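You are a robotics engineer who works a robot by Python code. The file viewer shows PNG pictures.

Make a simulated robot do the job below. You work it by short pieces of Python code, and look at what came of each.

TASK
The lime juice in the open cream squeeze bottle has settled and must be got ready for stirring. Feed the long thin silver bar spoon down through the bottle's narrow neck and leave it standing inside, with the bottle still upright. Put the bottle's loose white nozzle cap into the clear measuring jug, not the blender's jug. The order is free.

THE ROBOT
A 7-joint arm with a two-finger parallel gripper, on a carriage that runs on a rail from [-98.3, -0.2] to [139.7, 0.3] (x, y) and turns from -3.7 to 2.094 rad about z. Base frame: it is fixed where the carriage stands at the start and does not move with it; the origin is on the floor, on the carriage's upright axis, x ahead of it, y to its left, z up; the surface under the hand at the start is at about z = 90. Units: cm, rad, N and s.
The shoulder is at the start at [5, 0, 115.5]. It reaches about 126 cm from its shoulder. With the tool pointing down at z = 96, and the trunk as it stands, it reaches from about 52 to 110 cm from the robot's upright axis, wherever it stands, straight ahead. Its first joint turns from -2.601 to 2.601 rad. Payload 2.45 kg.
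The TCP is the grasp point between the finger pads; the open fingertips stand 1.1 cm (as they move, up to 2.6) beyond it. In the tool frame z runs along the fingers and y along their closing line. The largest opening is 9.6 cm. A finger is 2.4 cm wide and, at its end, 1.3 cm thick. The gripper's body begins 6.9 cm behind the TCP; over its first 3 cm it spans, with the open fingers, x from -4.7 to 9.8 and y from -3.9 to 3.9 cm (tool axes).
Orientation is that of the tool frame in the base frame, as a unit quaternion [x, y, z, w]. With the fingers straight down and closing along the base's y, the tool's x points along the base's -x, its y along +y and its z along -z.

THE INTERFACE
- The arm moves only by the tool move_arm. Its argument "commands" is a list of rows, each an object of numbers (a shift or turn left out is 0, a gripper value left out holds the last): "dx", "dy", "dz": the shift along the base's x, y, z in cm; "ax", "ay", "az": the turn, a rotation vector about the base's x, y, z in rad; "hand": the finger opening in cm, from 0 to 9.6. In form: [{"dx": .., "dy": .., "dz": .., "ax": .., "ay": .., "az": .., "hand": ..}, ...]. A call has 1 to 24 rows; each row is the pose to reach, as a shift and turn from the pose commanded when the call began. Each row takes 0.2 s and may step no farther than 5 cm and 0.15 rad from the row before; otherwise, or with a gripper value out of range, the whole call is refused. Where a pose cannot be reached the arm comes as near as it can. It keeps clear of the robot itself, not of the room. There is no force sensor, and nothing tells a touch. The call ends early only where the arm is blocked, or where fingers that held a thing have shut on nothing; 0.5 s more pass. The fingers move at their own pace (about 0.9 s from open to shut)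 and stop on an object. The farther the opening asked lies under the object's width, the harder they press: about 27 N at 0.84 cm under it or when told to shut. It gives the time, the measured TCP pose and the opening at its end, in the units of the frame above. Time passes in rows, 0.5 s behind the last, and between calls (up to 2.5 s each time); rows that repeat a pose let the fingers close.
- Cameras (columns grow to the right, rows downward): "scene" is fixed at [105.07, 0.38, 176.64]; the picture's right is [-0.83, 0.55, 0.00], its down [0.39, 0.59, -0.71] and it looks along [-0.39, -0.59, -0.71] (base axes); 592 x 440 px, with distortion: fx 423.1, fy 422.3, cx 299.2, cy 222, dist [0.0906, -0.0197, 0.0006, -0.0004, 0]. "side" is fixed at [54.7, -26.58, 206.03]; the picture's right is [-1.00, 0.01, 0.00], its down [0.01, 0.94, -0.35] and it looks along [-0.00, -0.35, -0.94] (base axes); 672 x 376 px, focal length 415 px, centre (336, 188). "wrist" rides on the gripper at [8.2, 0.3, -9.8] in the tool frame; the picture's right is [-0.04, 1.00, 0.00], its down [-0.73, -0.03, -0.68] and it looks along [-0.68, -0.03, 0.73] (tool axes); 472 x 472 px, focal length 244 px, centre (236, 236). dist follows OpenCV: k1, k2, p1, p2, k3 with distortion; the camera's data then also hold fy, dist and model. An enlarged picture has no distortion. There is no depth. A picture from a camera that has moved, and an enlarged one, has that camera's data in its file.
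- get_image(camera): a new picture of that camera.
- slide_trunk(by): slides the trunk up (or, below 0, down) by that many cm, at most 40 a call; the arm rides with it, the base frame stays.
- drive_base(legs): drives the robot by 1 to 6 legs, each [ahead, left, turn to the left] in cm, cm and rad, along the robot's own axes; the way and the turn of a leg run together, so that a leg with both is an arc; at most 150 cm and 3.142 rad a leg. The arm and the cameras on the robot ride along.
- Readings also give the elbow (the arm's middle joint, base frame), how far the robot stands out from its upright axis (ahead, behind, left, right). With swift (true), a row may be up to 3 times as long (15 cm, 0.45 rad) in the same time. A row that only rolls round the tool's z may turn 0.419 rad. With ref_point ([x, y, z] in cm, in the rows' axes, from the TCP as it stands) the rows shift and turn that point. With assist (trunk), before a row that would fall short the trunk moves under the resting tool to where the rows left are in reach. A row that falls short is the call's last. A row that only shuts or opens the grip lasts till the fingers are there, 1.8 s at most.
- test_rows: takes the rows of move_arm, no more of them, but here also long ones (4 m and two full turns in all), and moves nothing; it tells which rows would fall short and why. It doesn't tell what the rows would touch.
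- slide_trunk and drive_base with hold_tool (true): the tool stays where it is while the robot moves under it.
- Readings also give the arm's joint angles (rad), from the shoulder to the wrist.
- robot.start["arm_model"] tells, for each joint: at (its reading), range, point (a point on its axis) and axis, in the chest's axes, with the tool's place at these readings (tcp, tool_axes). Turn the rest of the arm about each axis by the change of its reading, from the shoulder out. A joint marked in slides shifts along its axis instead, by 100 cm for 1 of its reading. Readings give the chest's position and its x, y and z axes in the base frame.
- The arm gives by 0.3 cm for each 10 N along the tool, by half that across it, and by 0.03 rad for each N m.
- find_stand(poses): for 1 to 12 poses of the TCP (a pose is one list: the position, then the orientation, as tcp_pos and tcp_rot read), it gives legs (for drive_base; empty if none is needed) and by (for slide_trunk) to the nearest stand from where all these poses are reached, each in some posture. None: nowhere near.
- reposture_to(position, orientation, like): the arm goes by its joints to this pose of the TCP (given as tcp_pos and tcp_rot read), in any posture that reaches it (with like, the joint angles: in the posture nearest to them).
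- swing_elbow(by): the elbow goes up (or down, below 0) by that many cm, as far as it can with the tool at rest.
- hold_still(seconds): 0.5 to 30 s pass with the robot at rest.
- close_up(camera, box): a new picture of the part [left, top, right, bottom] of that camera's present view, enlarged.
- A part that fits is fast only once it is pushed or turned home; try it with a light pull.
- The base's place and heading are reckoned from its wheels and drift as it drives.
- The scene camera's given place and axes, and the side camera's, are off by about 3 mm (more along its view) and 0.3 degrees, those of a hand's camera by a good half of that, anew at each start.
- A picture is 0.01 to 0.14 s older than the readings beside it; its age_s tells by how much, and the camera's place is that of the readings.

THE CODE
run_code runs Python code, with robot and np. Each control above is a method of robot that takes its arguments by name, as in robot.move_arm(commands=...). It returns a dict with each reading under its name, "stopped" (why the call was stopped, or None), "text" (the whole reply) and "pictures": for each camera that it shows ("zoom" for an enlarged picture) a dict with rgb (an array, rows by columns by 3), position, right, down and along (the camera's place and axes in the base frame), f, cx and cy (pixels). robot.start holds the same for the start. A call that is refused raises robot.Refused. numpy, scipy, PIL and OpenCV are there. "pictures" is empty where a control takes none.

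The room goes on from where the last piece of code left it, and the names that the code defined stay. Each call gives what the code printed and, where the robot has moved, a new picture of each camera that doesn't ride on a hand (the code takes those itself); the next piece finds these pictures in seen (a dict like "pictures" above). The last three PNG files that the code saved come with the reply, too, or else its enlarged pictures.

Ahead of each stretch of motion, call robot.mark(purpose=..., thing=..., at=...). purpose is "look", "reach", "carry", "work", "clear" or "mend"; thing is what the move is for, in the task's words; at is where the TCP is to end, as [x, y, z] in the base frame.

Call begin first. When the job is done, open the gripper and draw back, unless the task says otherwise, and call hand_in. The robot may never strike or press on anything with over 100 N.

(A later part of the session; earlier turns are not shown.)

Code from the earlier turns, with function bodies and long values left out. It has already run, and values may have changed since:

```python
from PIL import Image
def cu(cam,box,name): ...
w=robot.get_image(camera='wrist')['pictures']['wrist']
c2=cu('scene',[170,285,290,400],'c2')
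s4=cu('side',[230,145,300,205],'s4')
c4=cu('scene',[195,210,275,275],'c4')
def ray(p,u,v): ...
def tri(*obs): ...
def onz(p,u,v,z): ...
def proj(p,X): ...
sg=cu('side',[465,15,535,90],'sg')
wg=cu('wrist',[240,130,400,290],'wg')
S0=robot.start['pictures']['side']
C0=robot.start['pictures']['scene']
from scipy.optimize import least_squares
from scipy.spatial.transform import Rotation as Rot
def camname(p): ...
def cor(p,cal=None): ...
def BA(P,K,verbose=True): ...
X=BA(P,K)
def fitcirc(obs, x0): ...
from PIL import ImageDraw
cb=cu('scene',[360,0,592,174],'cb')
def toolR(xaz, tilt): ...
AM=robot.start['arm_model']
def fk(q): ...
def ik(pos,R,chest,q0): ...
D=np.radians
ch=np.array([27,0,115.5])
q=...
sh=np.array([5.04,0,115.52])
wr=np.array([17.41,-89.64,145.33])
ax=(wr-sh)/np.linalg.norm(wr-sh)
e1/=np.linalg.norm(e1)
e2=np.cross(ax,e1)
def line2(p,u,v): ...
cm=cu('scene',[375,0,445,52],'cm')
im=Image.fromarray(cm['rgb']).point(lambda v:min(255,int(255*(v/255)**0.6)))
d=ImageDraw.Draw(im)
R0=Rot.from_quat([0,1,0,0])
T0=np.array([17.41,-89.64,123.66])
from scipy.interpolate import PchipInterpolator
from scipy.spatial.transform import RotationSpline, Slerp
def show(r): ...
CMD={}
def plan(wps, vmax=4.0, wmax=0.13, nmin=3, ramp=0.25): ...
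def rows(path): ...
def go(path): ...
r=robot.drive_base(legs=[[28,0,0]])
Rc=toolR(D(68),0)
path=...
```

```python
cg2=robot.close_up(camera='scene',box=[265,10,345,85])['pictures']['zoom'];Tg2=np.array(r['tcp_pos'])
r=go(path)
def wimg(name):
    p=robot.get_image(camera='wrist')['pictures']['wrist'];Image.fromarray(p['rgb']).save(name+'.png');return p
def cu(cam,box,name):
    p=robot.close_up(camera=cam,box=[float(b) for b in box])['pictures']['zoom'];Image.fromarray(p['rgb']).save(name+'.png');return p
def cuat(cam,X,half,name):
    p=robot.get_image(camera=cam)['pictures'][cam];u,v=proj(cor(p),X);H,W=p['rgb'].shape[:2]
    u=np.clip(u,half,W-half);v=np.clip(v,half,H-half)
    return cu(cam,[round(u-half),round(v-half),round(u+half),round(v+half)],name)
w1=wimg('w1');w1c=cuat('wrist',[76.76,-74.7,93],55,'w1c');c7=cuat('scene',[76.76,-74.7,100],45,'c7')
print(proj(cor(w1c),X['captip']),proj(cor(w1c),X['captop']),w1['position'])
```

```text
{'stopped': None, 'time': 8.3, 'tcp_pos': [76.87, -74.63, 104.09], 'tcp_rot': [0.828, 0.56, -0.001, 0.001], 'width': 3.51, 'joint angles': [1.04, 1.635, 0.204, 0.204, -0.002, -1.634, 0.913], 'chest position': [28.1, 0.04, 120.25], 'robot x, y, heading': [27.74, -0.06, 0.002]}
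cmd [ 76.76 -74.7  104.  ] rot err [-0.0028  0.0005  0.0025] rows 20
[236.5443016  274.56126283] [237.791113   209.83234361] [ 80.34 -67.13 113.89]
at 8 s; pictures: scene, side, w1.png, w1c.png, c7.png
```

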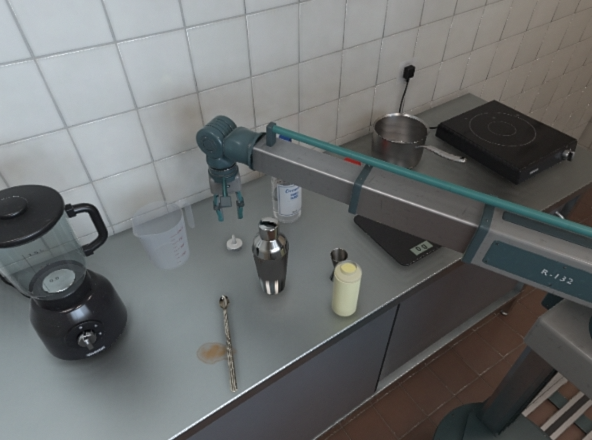

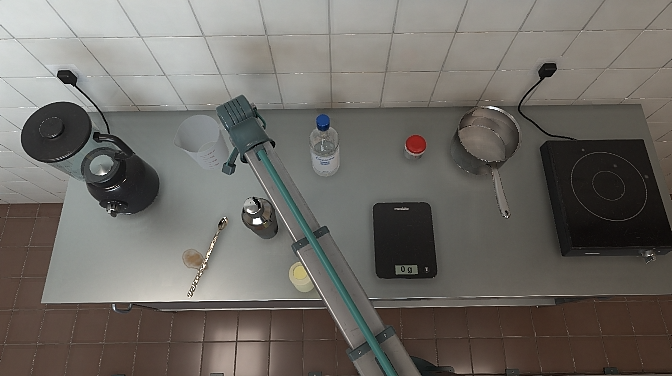

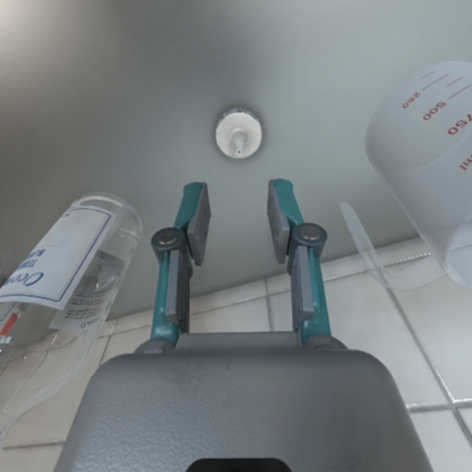

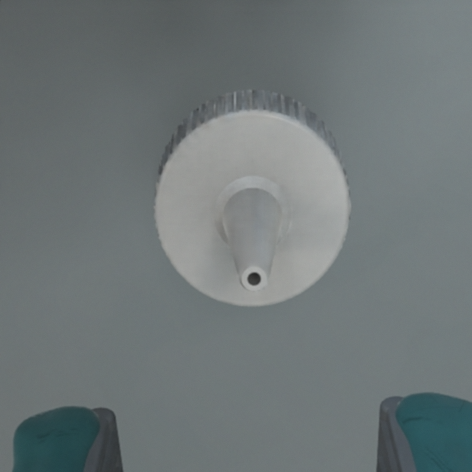

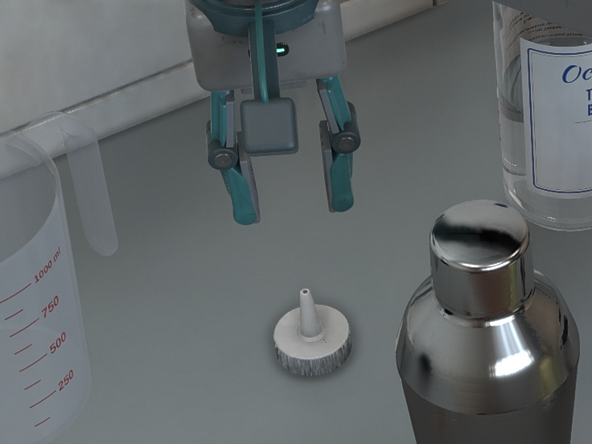

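```python
def pose_of(r): return np.array(r['tcp_pos']),Rot.from_quat(r['tcp_rot'])
T1,R1=pose_of(r)
def totool(X,T,R): return R.inv().apply(np.array(X)-T).round(2)
print('cam in tool',totool(w1['position'],T1,R1),totool(w['position'],T0,R0))
a=onz(cor(w1c),254,279,94.76);b=onz(cor(w1c),252.5,205,91.56);print(a,b,a-T1,b-T1)
print(tri((cor(w1c),254,279),(cor(c4),282,171),(cor(s4),310,149)))
def tool_plane(p,u,v,T,R,axis,val):
    o,d=ray(cor(p),u,v);o=R.inv().apply(o-T);d=R.inv().apply(d);return (o+d*(val-o[axis])/d[axis]).round(2)
for a in [(w1c,113,409),(w1c,381,399),(c7,259,222),(c7,329,212)]:print(tool_plane(*a,T1,R1,0,1.05))
print('open',tool_plane(wg,268,183,T0,R0,1,4.82),tool_plane(wg,240,290,T0,R0,1,4.82))
w1f=cu('wrist',[150,165,330,345],'w1f')
w1j=cu('wrist',[340,40,472,180],'w1j')
cB=cu('scene',[230,100,390,240],'cB')
```

```text
cam in tool [ 8.23  0.43 -9.82] [ 8.15  0.4  -9.84]
[ 77.02 -74.92  94.76] [ 77.1  -74.74  91.56] [ 0.15 -0.29 -9.33] [  0.23  -0.11 -12.53]
(array([ 76.83, -74.89,  94.56]), [0.19, 0.14, 0.09])
[ 1.05 -1.67  2.57]
[1.05 1.92 2.58]
[1.05 1.66 2.61]
[ 1.05 -1.94  2.59]
open [1.24 4.82 0.66] [-1.19  4.82  0.67]
at 8 s; pictures: w1f.png, w1j.png, cB.png
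```

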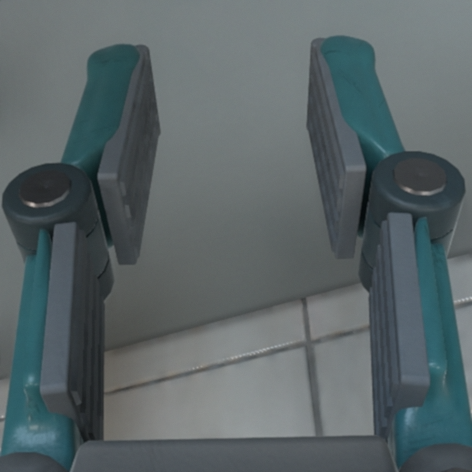

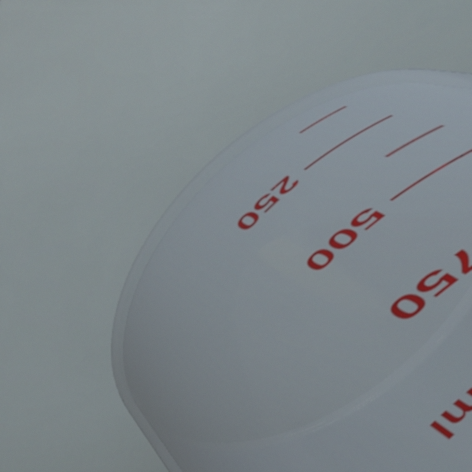

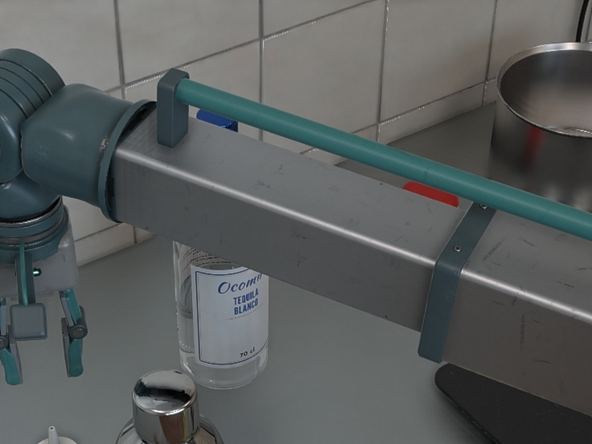

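```python
pg=np.array([76.82,-74.82,94.75])
robot.mark(purpose='reach',thing='white nozzle cap',at=pg.tolist())
path=plan([(pg,Rc,3.0)],vmax=2.4)
path+=[(pg,Rc,0.45)]
r=go(path)
w2=wimg('w2');c8=cuat('scene',[76.76,-74.7,95],35,'c8')
```

```text
{'stopped': None, 'time': 10.6, 'tcp_pos': [76.86, -74.72, 94.74], 'tcp_rot': [0.828, 0.56, 0.0, 0.0], 'width': 0.99, 'joint angles': [1.04, 1.527, 0.204, 0.204, -0.002, -1.527, 0.913], 'chest position': [28.09, 0.04, 120.25], 'robot x, y, heading': [27.74, -0.06, 0.002]}
cmd [ 76.82 -74.82  94.75] rot err [0.     0.     0.0025] rows 7
at 11 s; pictures: scene, side, w2.png, c8.png
```

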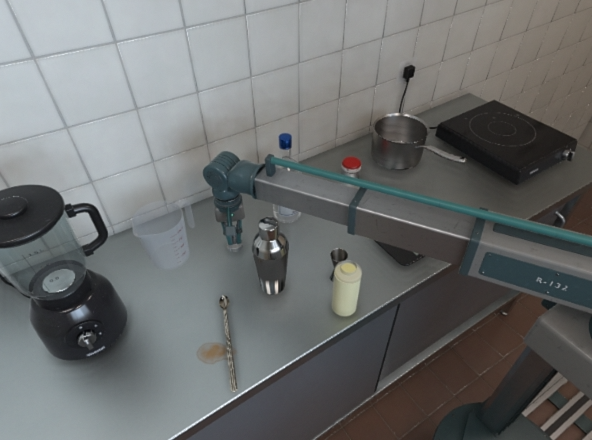

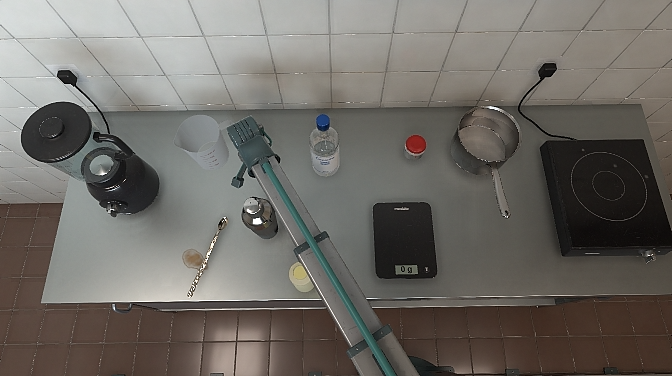

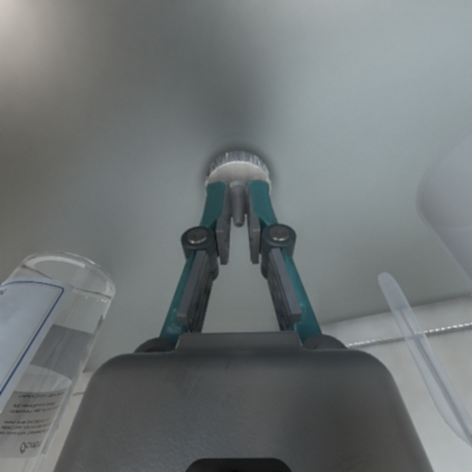

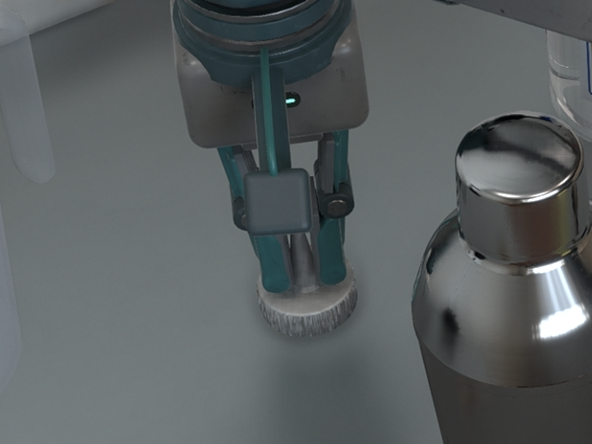

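```python
pj=np.array([92.6+0.15,-81.3+0.37,110.5])
robot.mark(purpose='carry',thing='white nozzle cap',at=[pj[0],pj[1],95.5])
path=plan([([77.2,-75,105],Rc,0.45),([83.5,-77.5,112.5],Rc,0.45),([90.5,-80.1,112.5],Rc,0.45),(pj,Rc,0.45)],vmax=3.6)
r=go(path);T3,R3=pose_of(r)
w3=wimg('w3');c9=cuat('scene',[92.6,-81.3,103],50,'c9');s9=cuat('side',[92.6,-81.3,110],45,'s9')
def circ(c,r,n=60):
    t=np.linspace(0,2*np.pi,n);return np.array(c)+r*np.stack([np.cos(t),np.sin(t),0*t],1)
def overlay(p,pts,name,scale=2,gamma=1.0):
    im=Image.fromarray(p['rgb']).point(lambda v:int(255*(v/255)**gamma));im=im.resize((im.width*scale,im.height*scale),Image.BICUBIC);d=ImageDraw.Draw(im)
    for u,v in proj(cor(p),np.array(pts))*scale:d.ellipse([u-1,v-1,u+1,v+1],fill='red')
    im.save(name+'.png')
overlay(w3,circ([92.59,-81.31,104.53],5.89),'w3')
```

```text
{'stopped': None, 'time': 13.7, 'tcp_pos': [92.75, -80.8, 110.5], 'tcp_rot': [0.828, 0.56, 0.0, 0.0], 'width': 0.99, 'joint angles': [0.934, 1.689, 0.278, 0.278, -0.002, -1.689, 1.018], 'chest position': [28.1, 0.04, 120.25], 'robot x, y, heading': [27.74, -0.06, 0.002]}
cmd [ 92.75 -80.93 110.5 ] rot err [0.     0.     0.0025] rows 12
at 14 s; pictures: scene, side, c9.png, s9.png, w3.png
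```

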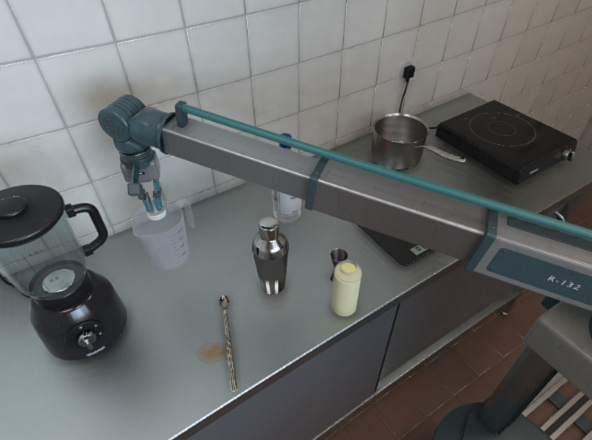

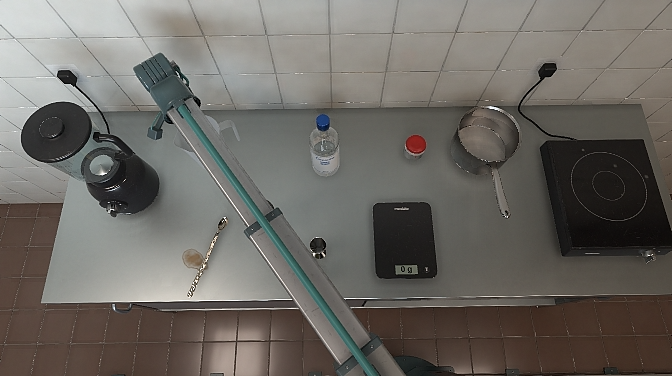

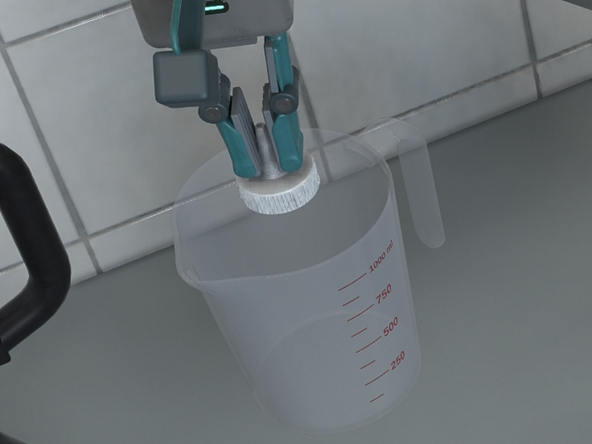

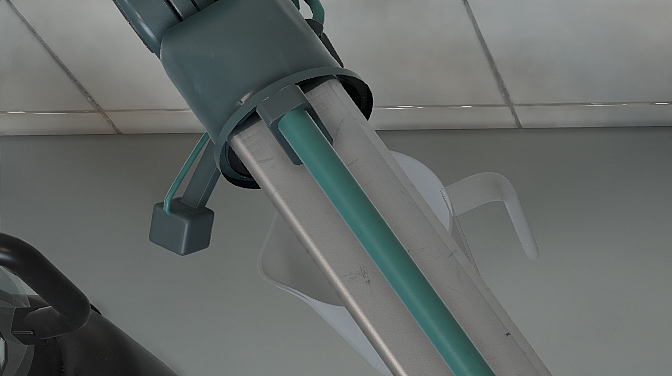

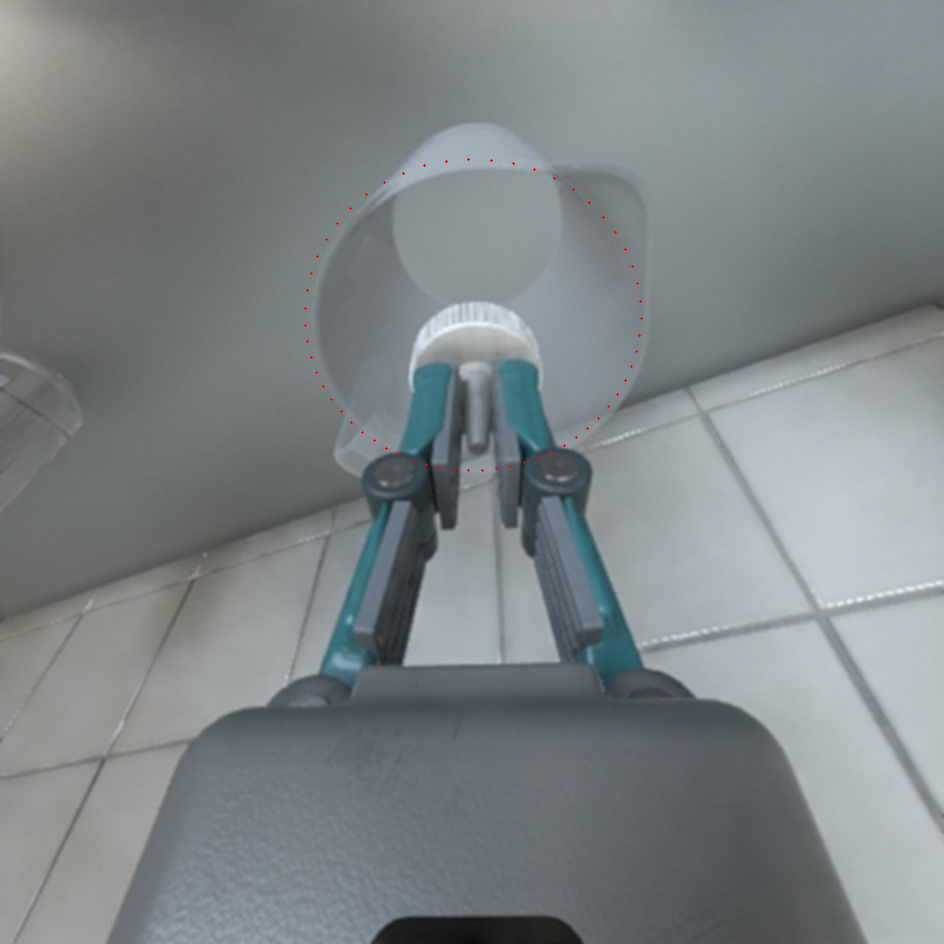

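```python
pj2=np.array([92.83,-81.1,95.45])
robot.mark(purpose='carry',thing='white nozzle cap',at=pj2.tolist())
path=plan([([92.83,-81.1,104],Rc,0.45),(pj2,Rc,0.45)],vmax=2.4,ramp=0.3)
r=go(path)
w4=wimg('w4');c10=cuat('scene',[92.6,-81.3,99],50,'c10');cB=cu('scene',[220,170,320,270],'cB')
```

```text
{'stopped': None, 'time': 16.0, 'tcp_pos': [92.89, -81.01, 95.52], 'tcp_rot': [0.828, 0.56, 0.0, 0.0], 'width': 0.99, 'joint angles': [0.935, 1.541, 0.274, 0.274, -0.002, -1.541, 1.018], 'chest position': [28.1, 0.04, 120.26], 'robot x, y, heading': [27.74, -0.06, 0.002]}
cmd [ 92.83 -81.1   95.45] rot err [0.     0.     0.0025] rows 9
at 16 s; pictures: scene, side, w4.png, c10.png, cB.png
```

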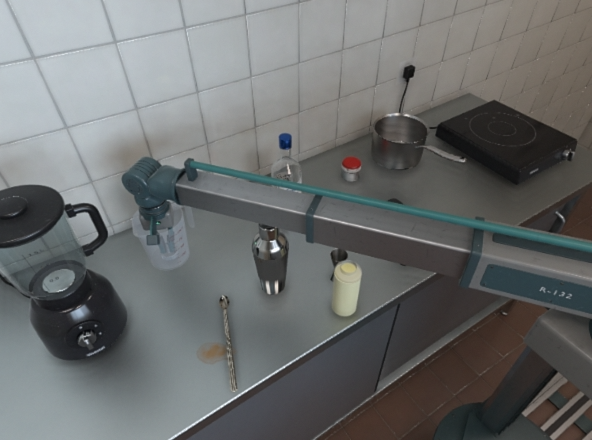

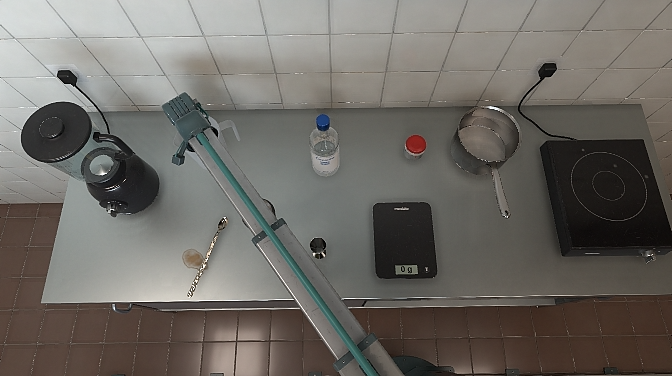

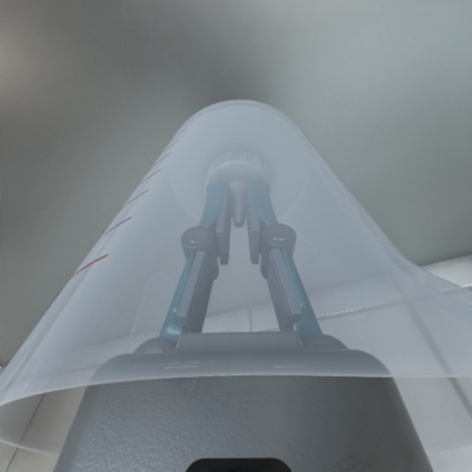

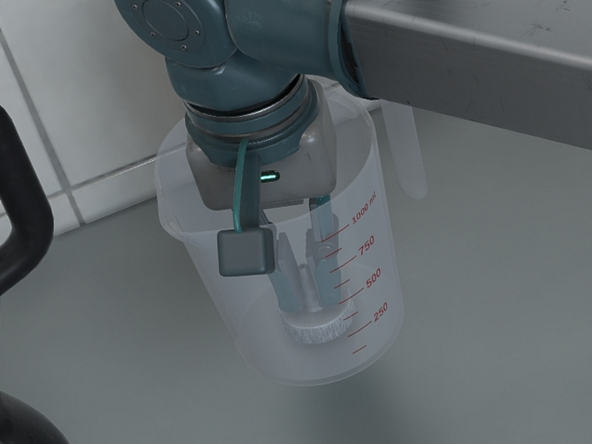

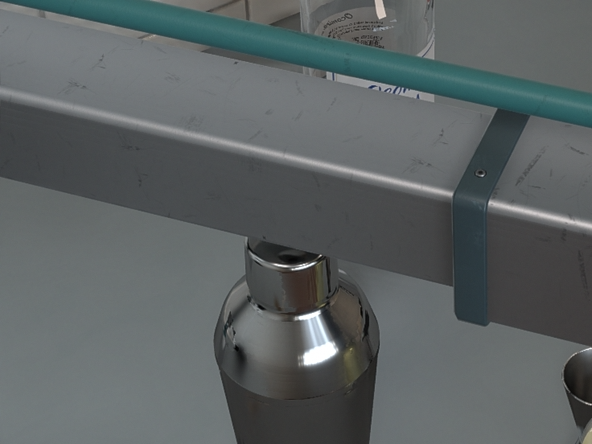

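```python
sp1=cu('side',[175,250,225,302],'sp1');sp2=cu('side',[195,212,245,264],'sp2');cp1=cu('scene',[200,335,262,397],'cp1')
```

```text
at 16 s; pictures: sp1.png, sp2.png, cp1.png
```

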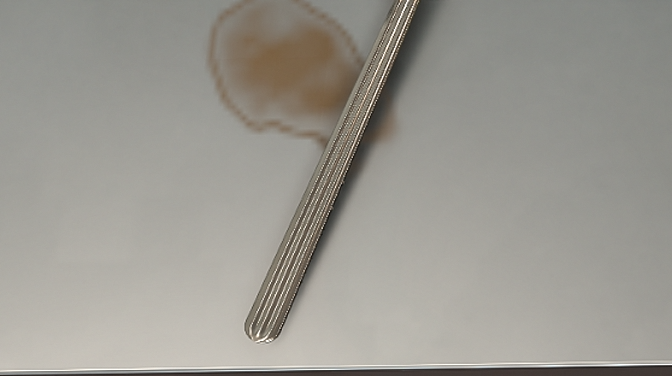

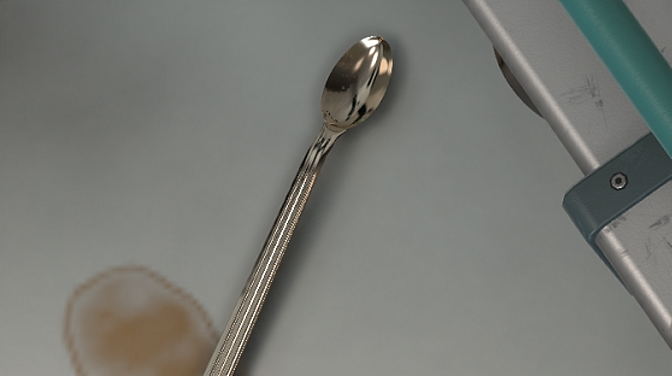

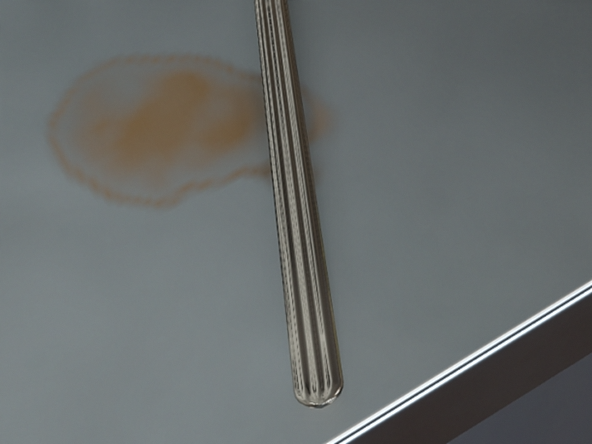

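```python
E=X['spend'].copy();dsp=X['sptip']-E;dsp[2]=0;dsp/=np.linalg.norm(dsp);nsp=np.cross([0,0,1],dsp);print(dsp,nsp,np.degrees(np.arctan2(-dsp[1],-dsp[0])))
def onpl(p,u,v,o0,n):
    o,d=ray(cor(p),u,v);return o+d*((o0-o)@n)/(d@n)
for a in [(sp1,257,344),(sp1,264,326),(sp1,282,280),(sp1,316,200),(sp1,360,100),(sp1,405,0),(sp2,257,290),(sp2,295,200),(sp2,312,165),(sp2,333,130),(sp2,358,84),(sp2,379,37)]:
    x=onpl(*a,E,nsp);print(a[1:],round((x-E)@dsp,2),x.round(2))
for p,a,b,z in [(cp1,(292,383),(343,380),90.3),(cp1,(284,300),(332,297),90.7),(cp1,(274,200),(317,197),91),(cp1,(263,100),(302,97),91.4),(c2,(252,68),(291.5,66),91.1),(sp2,(328,72),(384,97),91.1)]:
    A=onz(cor(p),*a,z);B=onz(cor(p),*b,z);print('s',round((A-E)@dsp,2),'lat',round((A-E)@nsp,2),round((B-E)@nsp,2))
print('stain',tri((cor(sp1),251,129),(cor(cp1),112,201)),tri((cor(sp1),209,50),(cor(cp1),62,100)))
```

```text
[-0.35347591 -0.93544363  0.        ] [ 0.93544363 -0.35347591  0.        ] 69.29993475610503
(257, 344) -0.13 [ 95.19 -38.87  90.24]
(264, 326) 0.56 [ 94.95 -39.51  90.39]
(282, 280) 2.31 [ 94.33 -41.15  90.76]
(316, 200) 5.42 [ 93.23 -44.05  91.15]
(360, 100) 9.38 [ 91.83 -47.76  91.5 ]
(405, 0) 13.43 [ 90.4  -51.55  91.76]
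(257, 290) 12.89 [ 90.59 -51.04  91.38]
(295, 200) 16.54 [ 89.3  -54.46  91.86]
(312, 165) 18.03 [ 88.77 -55.85  91.83]
(333, 130) 19.65 [ 88.2  -57.37  91.39]
(358, 84) 21.74 [ 87.46 -59.32  91.07]
(379, 37) 23.77 [ 86.75 -61.22  91.21]
s 0.78 lat 0.71 -0.72
s 3.1 lat 0.65 -0.72
s 6.1 lat 0.59 -0.66
s 9.19 lat 0.54 -0.61
s 21.92 lat 1.16 -1.23
s 21.78 lat 1.33 -1.21
stain (array([ 97.03, -47.56,  89.76]), [0.71, 0.71]) (array([ 97.44, -49.67,  93.26]), [0.34, 0.34])
at 16 s; pictures: none, as the robot has not moved
```

```python
robot.mark(purpose='clear',thing='white nozzle cap',at=[92.83,-81.1,109])
r=go([(pj2,Rc,2.4)]+plan([([92.83,-81.1,109.5],Rc,2.4)],vmax=3.2)[:0])
path=plan([([92.83,-81.1,109.5],Rc,2.4)],vmax=3.4)
r=go(path)
w5=wimg('w5')
azs=D(69.3);Rs=toolR(azs,D(-18))
ps=E+dsp*3.3;ps[2]=92.88
robot.mark(purpose='reach',thing='bar spoon',at=ps.tolist())
pre=ps+[0,0,5.0]
path=plan([([93,-71,111],toolR(azs,D(-3)),3),([93.5,-52,107],toolR(azs,D(-13)),3.6),(pre,Rs,3.6)],vmax=4.3)
r=go(path);T6,R6=pose_of(r)
w6=wimg('w6');overlay(w6,[X['sptip'],X['spneck'],X['spend']]+[[x,-38,90] for x in range(85,105)],'w6')
c11=cuat('scene',ps,40,'c11')
```

```text
{'stopped': None, 'time': 16.7, 'tcp_pos': [92.89, -81.01, 95.52], 'tcp_rot': [0.828, 0.56, 0.0, 0.0], 'width': 2.43, 'joint angles': [0.935, 1.541, 0.274, 0.274, -0.002, -1.541, 1.018], 'chest position': [28.09, 0.04, 120.25], 'robot x, y, heading': [27.74, -0.06, 0.002]}
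cmd [ 92.83 -81.1   95.45] rot err [0.     0.     0.0025] rows 1
{'stopped': None, 'time': 18.5, 'tcp_pos': [92.89, -81.16, 109.42], 'tcp_rot': [0.828, 0.56, 0.0, 0.0], 'width': 2.43, 'joint angles': [0.935, 1.679, 0.278, 0.278, -0.002, -1.679, 1.018], 'chest position': [28.09, 0.04, 120.25], 'robot x, y, heading': [27.74, -0.06, 0.002]}
cmd [ 92.83 -81.1  109.5 ] rot err [0.     0.     0.0025] rows 6
{'stopped': None, 'time': 21.7, 'tcp_pos': [94.08, -41.95, 97.92], 'tcp_rot': [0.813, 0.561, -0.129, 0.088], 'width': 3.62, 'joint angles': [0.513, 1.55, 0.134, 0.134, -0.312, -1.506, 1.435], 'chest position': [28.09, 0.04, 120.26], 'robot x, y, heading': [27.74, -0.06, 0.002]}
cmd [ 93.98 -42.07  97.88] rot err [ 0.0011  0.0013 -0.0018] rows 14
at 22 s; pictures: scene, side, w5.png, w6.png, c11.png
```

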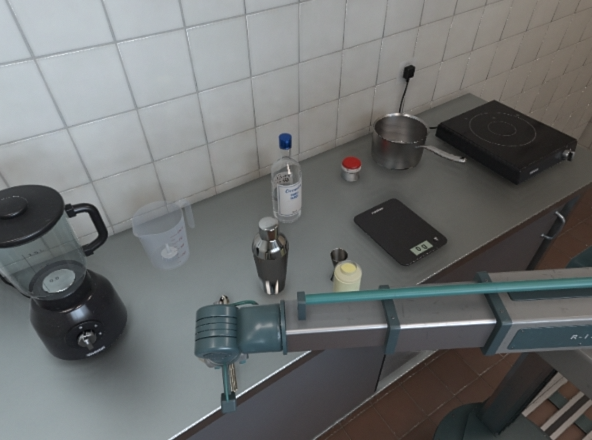

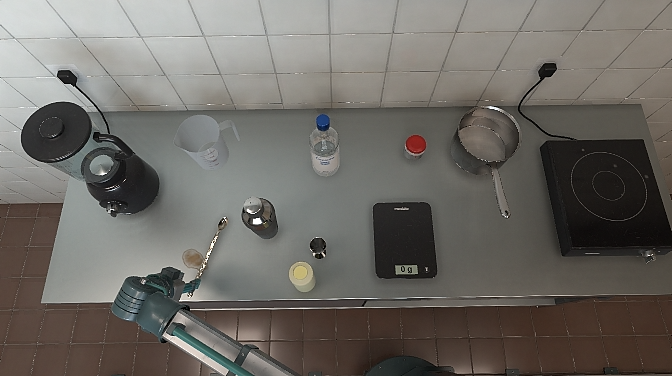

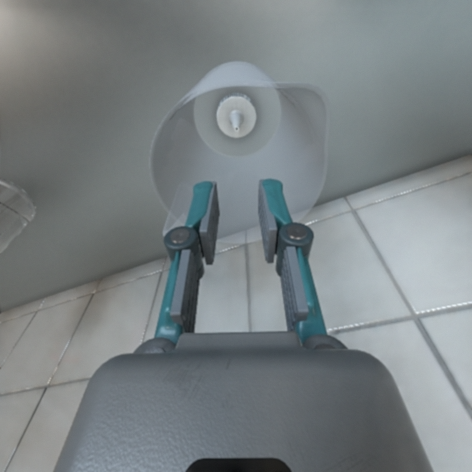

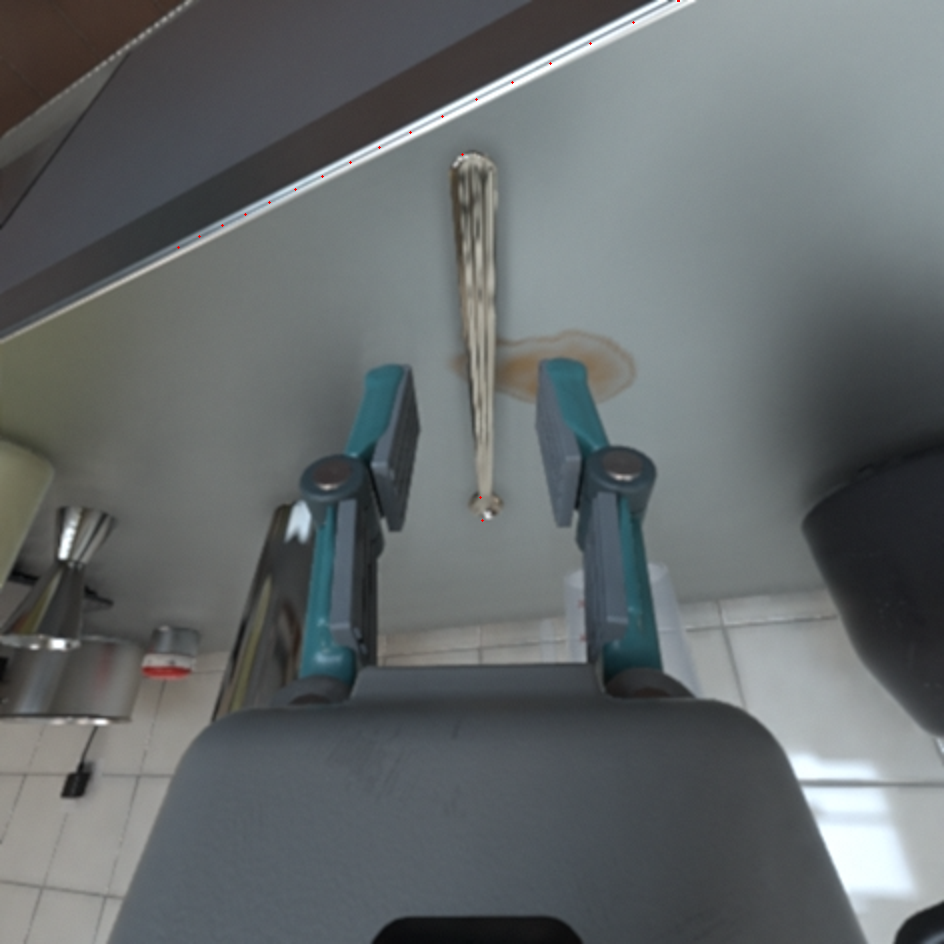

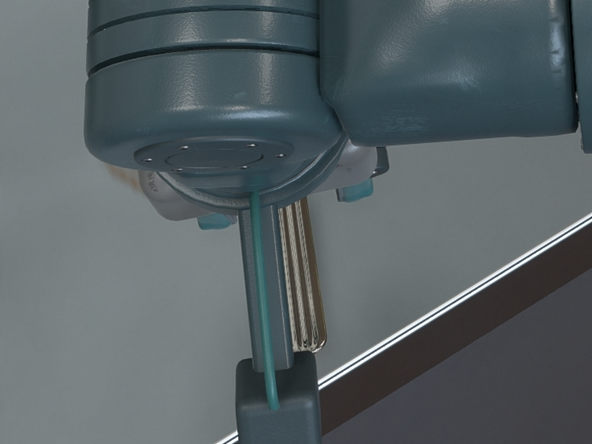

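```python
w6a=cu('wrist',[190,65,330,205],'w6a');w6b=cu('wrist',[203,210,283,290],'w6b');s6=cu('side',[170,245,226,301],'s6')
print(onz(cor(w6),236.7,76,90.25),onz(cor(w6),243.3,260,91.15))
```

```text
[ 95.46 -39.04  90.25] [ 87.06 -61.25  91.15]
at 22 s; pictures: w6a.png, w6b.png, s6.png
```

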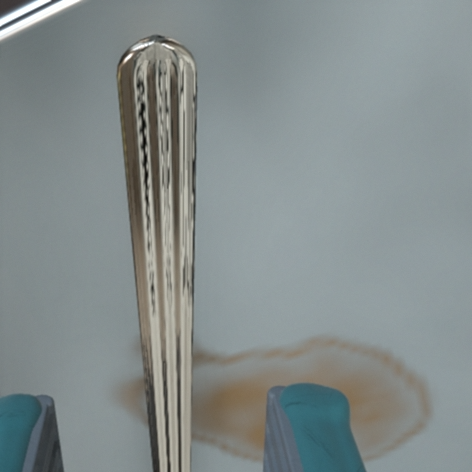

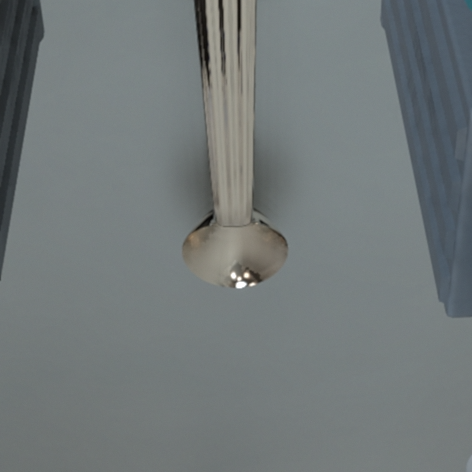

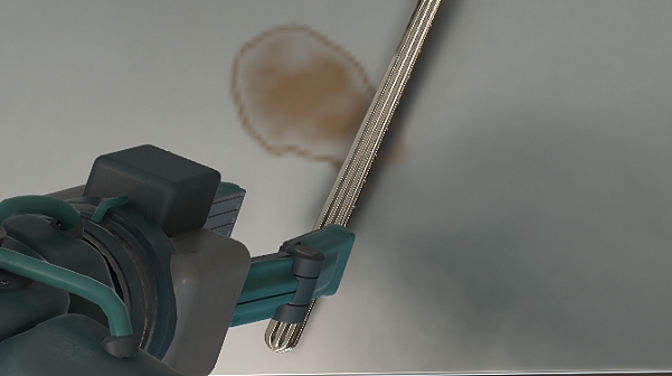

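```python
print(tri((cor(w6a),157,35),(cor(sp1),257,344)),tri((cor(w6b),237,289),(cor(sp2),379,37)))
ps2=ps+nsp*0.17
robot.mark(purpose='reach',thing='bar spoon',at=ps2.tolist())
path=plan([(ps2,Rs,3.2)],vmax=1.6,ramp=0.3)+[(ps2,Rs,0.4)]
r=go(path);T7,R7=pose_of(r)
w7=wimg('w7');w7a=cu('wrist',[140,125,345,330],'w7a');s7=cu('side',[165,208,255,305],'s7')
```

```text
(array([ 95.35, -39.  ,  90.02]), [0.13, 0.13]) (array([ 86.91, -61.36,  90.89]), [0.08, 0.08])
{'stopped': None, 'time': 23.7, 'tcp_pos': [94.23, -42.07, 92.9], 'tcp_rot': [0.813, 0.561, -0.129, 0.088], 'width': 1.37, 'joint angles': [0.513, 1.48, 0.136, 0.136, -0.314, -1.44, 1.456], 'chest position': [28.09, 0.04, 120.26], 'robot x, y, heading': [27.74, -0.06, 0.002]}
cmd [ 94.14 -42.13  92.88] rot err [ 0.0011  0.0013 -0.0018] rows 6
at 24 s; pictures: scene, side, w7.png, w7a.png, s7.png
```

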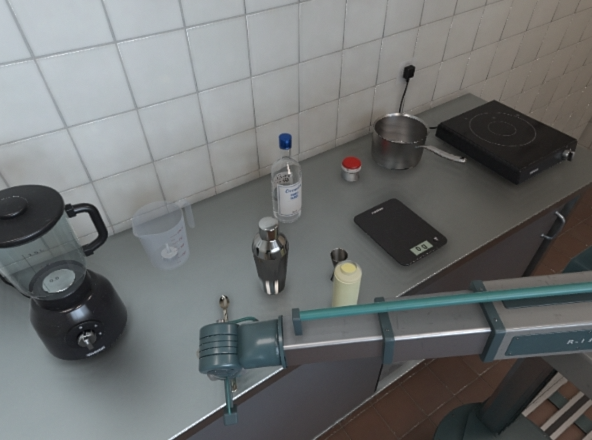

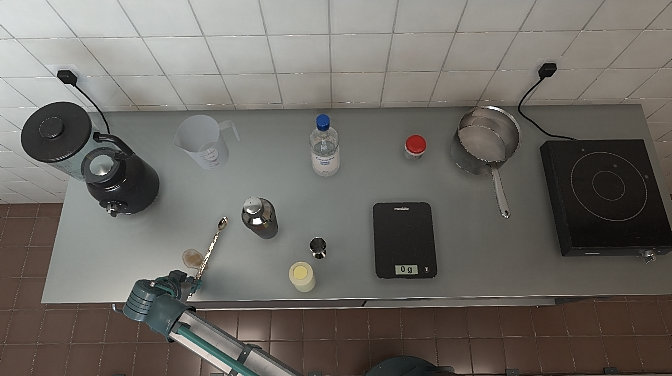

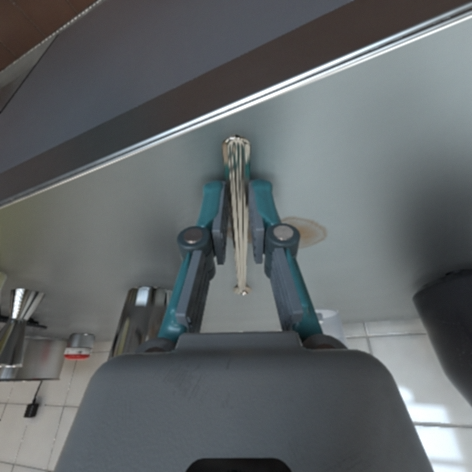

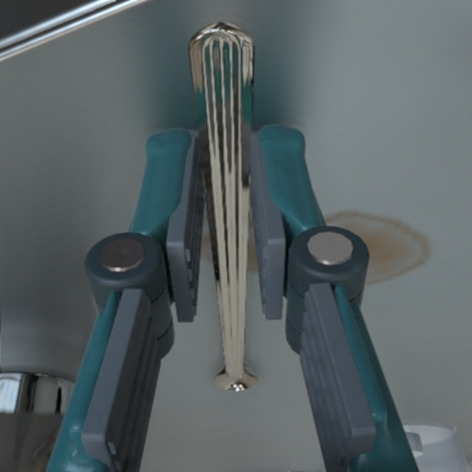

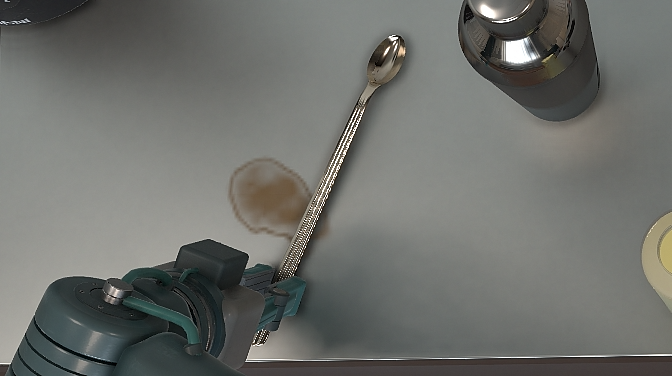

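```python
OFF=np.array([0.16,-0.06,0.0])  # commanded frame minus picture frame, as seen at the spoon
def sp_pt(s,z):
    p=E+dsp*s+OFF;p[2]=z;return Rs.inv().apply(p-ps2)
tipT=sp_pt(23.8,91.05);axT=sp_pt(23.8,90.9);bowlT=sp_pt(21.8,91.0);SP=np.array([sp_pt(s,z) for s,z in[(0,90.2),(5,91),(10,91.4),(16,91.8),(19.6,91.3),(21.8,90),(23.8,91.05)]])
print(tipT)
NK=np.array([63.77,-42.86,105.25])
Ri=toolR(D(15),D(72))
pi0=NK+np.array([0.1,-0.08,2.0])-Ri.apply(axT);print(pi0)
path=plan([(ps2+[0,0,6],Rs,0.4),([91,-42,115],toolR(D(62),D(8)),0.4),([80,-42,128],toolR(D(38),D(45)),0.4),([65,-43,131],toolR(D(18),D(69)),0.4),(pi0,Ri,0.4)],vmax=4.0,wmax=0.125,ramp=0.18)
print(len(path));ch=np.array([28.1,0.04,120.25]);q=np.array(r['joint angles'])
for p,R,h in path:
    q=ik(p,R,ch,q);pts=p+R.apply(SP)
    print(p.round(1),q.round(2),'tip',pts[-1].round(1),'shaker',np.linalg.norm(pts[:,:2]-[74.65,-57.95],axis=1).min().round(1),'bottle',np.linalg.norm(pts[-1,:2]-NK[:2]).round(1))
print(ik(pi0-[0,0,17],Ri,ch,q).round(3))
print(robot.test_rows(commands=rows(path))['text'])
```

```text
[-18.93074898   0.00085619   8.07514908]
[ 61.95724527 -43.45163469 127.74957047]
21
[ 94.1 -42.1  93.4] [ 0.52  1.49  0.14  0.14 -0.31 -1.44  1.45] tip [ 86.9 -61.3  91.6] shaker 12.7 bottle 29.6
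[ 94.1 -42.1  95. ] [ 0.52  1.51  0.14  0.14 -0.31 -1.46  1.44] tip [ 86.9 -61.3  93.2] shaker 12.7 bottle 29.6
[ 94.1 -42.1  97.6] [ 0.52  1.54  0.13  0.13 -0.31 -1.5   1.43] tip [ 86.9 -61.3  95.8] shaker 12.7 bottle 29.6
[ 94.  -42.1 101.4] [ 0.53  1.6   0.14  0.14 -0.24 -1.56  1.41] tip [ 86.5 -61.   98.2] shaker 12.2 bottle 29.1
[ 93.5 -42.1 105.6] [ 0.57  1.66  0.14  0.14 -0.13 -1.64  1.4 ] tip [ 85.6 -60.3 100.2] shaker 11.2 bottle 27.9
[ 92.6 -42.  109.8] [ 0.61  1.72  0.14  0.14 -0.02 -1.71  1.4 ] tip [ 84.4 -59.4 102.2] shaker 9.9 bottle 26.4
[ 91.5 -42.  113.5] [ 0.65  1.77  0.14  0.14  0.09 -1.78  1.41] tip [ 83.3 -58.2 103.8] shaker 8.6 bottle 24.8
[ 90.4 -42.  116.4] [ 0.69  1.81  0.14  0.14  0.2  -1.83  1.45] tip [ 82.1 -56.8 104.9] shaker 7.5 bottle 23.0
[ 89.1 -42.  119.1] [ 0.73  1.84  0.13  0.13  0.31 -1.85  1.51] tip [ 80.6 -55.3 105.8] shaker 6.6 bottle 21.0
[ 87.5 -42.  121.6] [ 0.78  1.87  0.13  0.13  0.42 -1.86  1.57] tip [ 79.2 -53.6 106.7] shaker 6.3 bottle 18.8
[ 85.7 -42.  123.8] [ 0.83  1.89  0.12  0.12  0.54 -1.87  1.63] tip [ 77.8 -51.8 107.5] shaker 6.9 bottle 16.6
[ 83.7 -42.  125.7] [ 0.88  1.91  0.12  0.12  0.65 -1.88  1.69] tip [ 76.3 -49.9 108.2] shaker 8.2 bottle 14.4
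[ 81.5 -42.  127.3] [ 0.94  1.92  0.11  0.11  0.76 -1.87  1.75] tip [ 74.9 -48.  108.7] shaker 10.0 bottle 12.2
[ 79.1 -42.  128.4] [ 1.    1.93  0.1   0.1   0.86 -1.85  1.79] tip [ 73.5 -46.3 109. ] shaker 11.8 bottle 10.3
[ 75.8 -42.1 129.3] [ 1.07  1.94  0.08  0.08  0.96 -1.82  1.82] tip [ 71.6 -45.1 109.4] shaker 13.2 bottle 8.2
[ 72.1 -42.4 130.2] [ 1.15  1.94  0.07  0.07  1.06 -1.8   1.85] tip [ 69.4 -44.2 109.9] shaker 14.7 bottle 5.8
[ 68.3 -42.7 130.8] [ 1.24  1.93  0.05  0.05  1.15 -1.78  1.86] tip [ 67.3 -43.4 110.2] shaker 16.3 bottle 3.6
[ 65.2 -43.  131. ] [ 1.31  1.92  0.04  0.04  1.24 -1.75  1.88] tip [ 65.8 -42.8 110.4] shaker 17.2 bottle 2.0
[ 63.3 -43.2 129.8] [ 1.36  1.89  0.03  0.03  1.27 -1.74  1.85] tip [ 64.6 -42.9 109.2] shaker 17.8 bottle 0.8
[ 62.3 -43.4 128.2] [ 1.38  1.86  0.03  0.03  1.28 -1.73  1.82] tip [ 63.9 -42.9 107.7] shaker 18.1 bottle 0.2
[ 62.  -43.5 127.7] [ 1.39  1.85  0.03  0.03  1.29 -1.73  1.81] tip [ 63.7 -43.  107.2] shaker 18.2 bottle 0.1
[ 1.389  1.514  0.019  0.019  1.252 -1.629  1.492]
every row is in reach
at 24 s; pictures: scene, side
```

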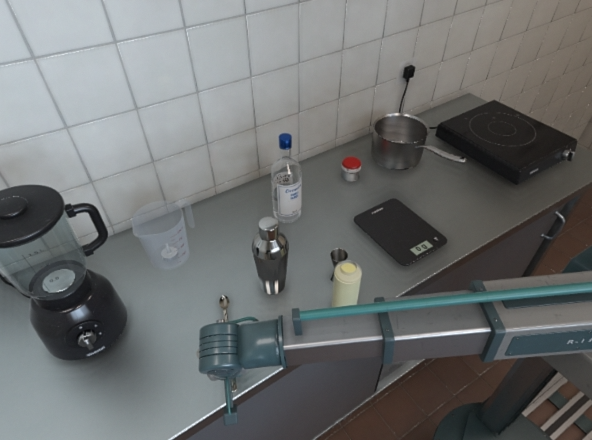

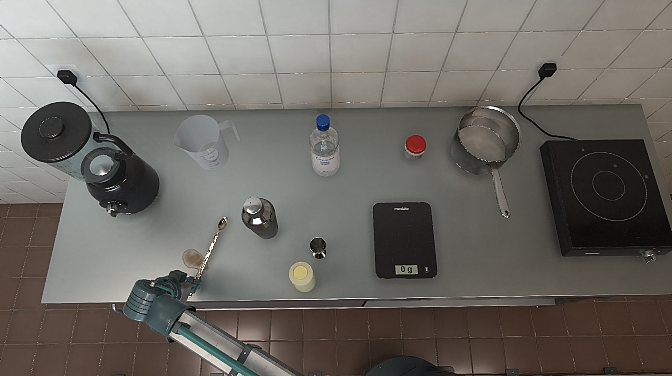

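```python
path=plan([(ps2+[0,0,6],Rs,0.4),([93.8,-39.5,115],toolR(D(64),D(8)),0.4),([83,-39,128],toolR(D(41),D(46)),0.4),([66,-42.5,131],toolR(D(18),D(69)),0.4),(pi0,Ri,0.4)],vmax=4.0,wmax=0.125,ramp=0.18)
print(len(path),min(np.linalg.norm((p+R.apply(SP))[:,:2]-[74.65,-57.95],axis=1).min() for p,R,h in path))
t=robot.test_rows(commands=rows(path))['text'];print(t)
if 'every row' in t:
    robot.mark(purpose='carry',thing='bar spoon',at=pi0.tolist())
    r=go(path);T8,R8=pose_of(r)
    w8=cuat('wrist',NK,40,'w8');c12=cuat('scene',NK+[0,0,3],37,'c12');s8=cuat('side',NK+[0,0,3],31,'s8')
```

```text
22 11.218160642917097
every row is in reach
{'stopped': None, 'time': 28.6, 'tcp_pos': [61.96, -43.44, 127.87], 'tcp_rot': [0.802, 0.105, 0.584, -0.075], 'width': 1.37, 'joint angles': [1.386, 1.854, 0.028, 0.028, 1.288, -1.724, 1.817], 'chest position': [28.09, 0.04, 120.26], 'robot x, y, heading': [27.74, -0.06, 0.002]}
cmd [ 61.96 -43.45 127.75] rot err [-0.0018 -0.0024 -0.0031] rows 22
at 29 s; pictures: scene, side, w8.png, c12.png, s8.png
```

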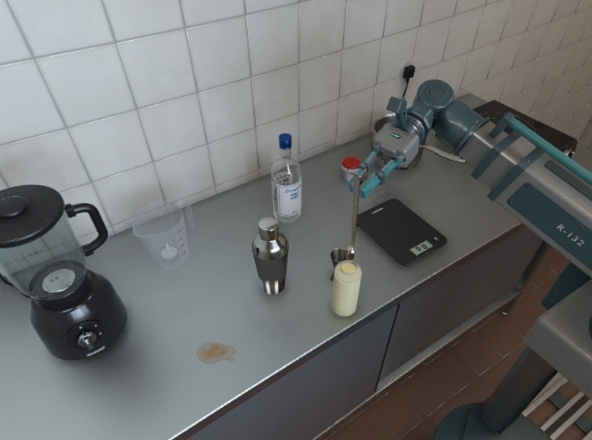

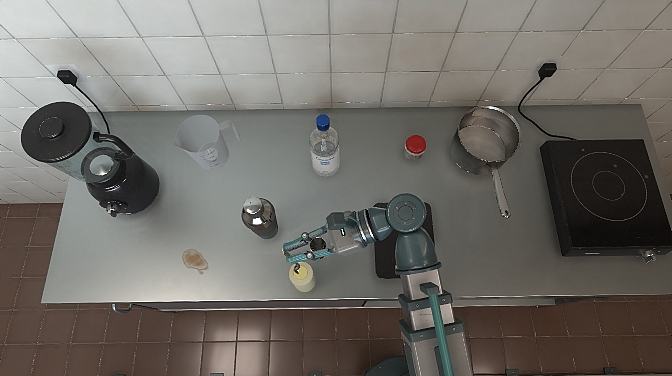

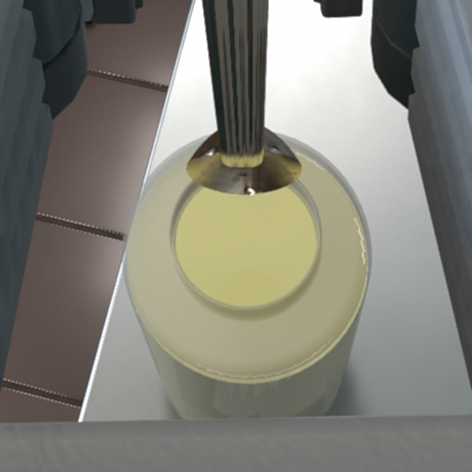

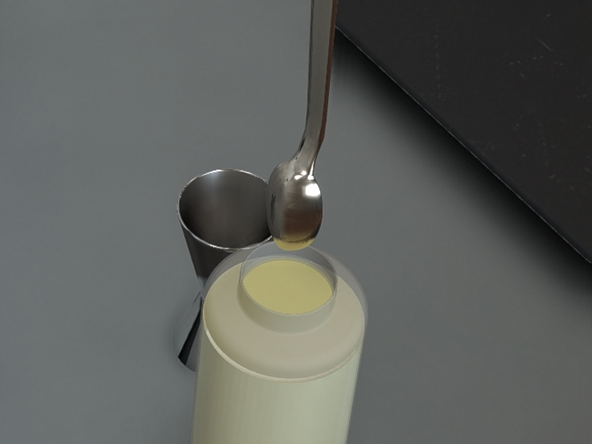

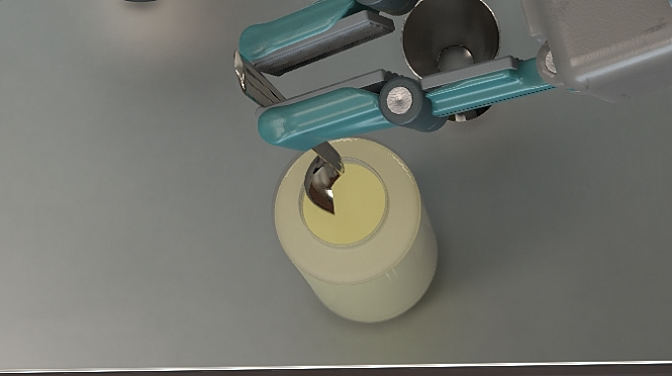

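```python
hh=np.array([np.cos(D(15)),np.sin(D(15)),0]);yy=np.array([-hh[1],hh[0],0])
nk,e=tri((cor(w8),245,238),(cor(c12),288,275),(cor(s8),344,202));print('neck',nk,e)
def rel(x):x=np.array(x)-nk;return np.round([x@hh,x@yy,x[2]],2)
a,e=tri((cor(w8),186,168),(cor(c12),324,207),(cor(s8),334,214));print('near edge',rel(a),e)
b,e=tri((cor(w8),302,168),(cor(c12),267,190));print('far edge',rel(b),e)
t,e=tri((cor(w8),245,195),(cor(c12),291,250));print('tip',rel(t),e)
print('wrist only',rel(onz(cor(w8),186,168,nk[2]+4.1)),rel(onz(cor(w8),302,168,nk[2]+4.1)),rel(onz(cor(w8),245,195,nk[2]+2)),rel(onz(cor(w8),245,238,nk[2])),rel(onz(cor(w8),175,238,nk[2])),rel(onz(cor(w8),316,238,nk[2])))
print('side only',rel(onz(cor(s8),334,214,nk[2]+3.8)),rel(onz(cor(s8),304,187,nk[2]+4.3)),rel(onz(cor(s8),344,170,nk[2]+8.3)),rel(onz(cor(s8),344,202,nk[2])))
print('model',[rel(x) for x in T8+R8.apply(SP)])
print('tip px then/now',(238-w7a['cx'])/w7a['f']*244+236,(392-w7a['cy'])/w7a['f']*244+236,(245-w8['cx'])/w8['f']*244+236,(195-w8['cy'])/w8['f']*244+236)
c13=cu('scene',[280,160,440,325],'c13')
```

```text
neck [ 63.74 -42.98 105.22] [0.09, 0.04, 0.1]
near edge [0.23 1.19 4.82] [0.14, 0.07, 0.13]
far edge [ 0.31 -1.21  4.09] [0.12, 0.12]
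tip [0.37 0.04 1.88] [0.18, 0.18]
wrist only [0.42 1.09 4.1 ] [ 0.35 -1.33  4.1 ] [ 0.41 -0.12  2.  ] [-0.02 -0.09  0.  ] [0.02 1.54 0.  ] [-0.06 -1.72  0.  ]
side only [0.36 1.11 3.8 ] [ 1.19 -0.1   4.3 ] [-0.59  0.45  8.3 ] [0.05 0.09 0.  ]
model [array([ 0.84,  0.01, 25.96]), array([ 0.04,  0.01, 20.95]), array([-0.35, -0.  , 15.95]), array([-0.74, -0.02,  9.95]), array([-0.23, -0.03,  6.35]), array([ 1.08, -0.04,  4.16]), array([ 0.03, -0.04,  2.15])]
tip px then/now 243.38341046635813 295.24101103595586 242.5249704799611 294.0468153087449
at 29 s; pictures: c13.png
```

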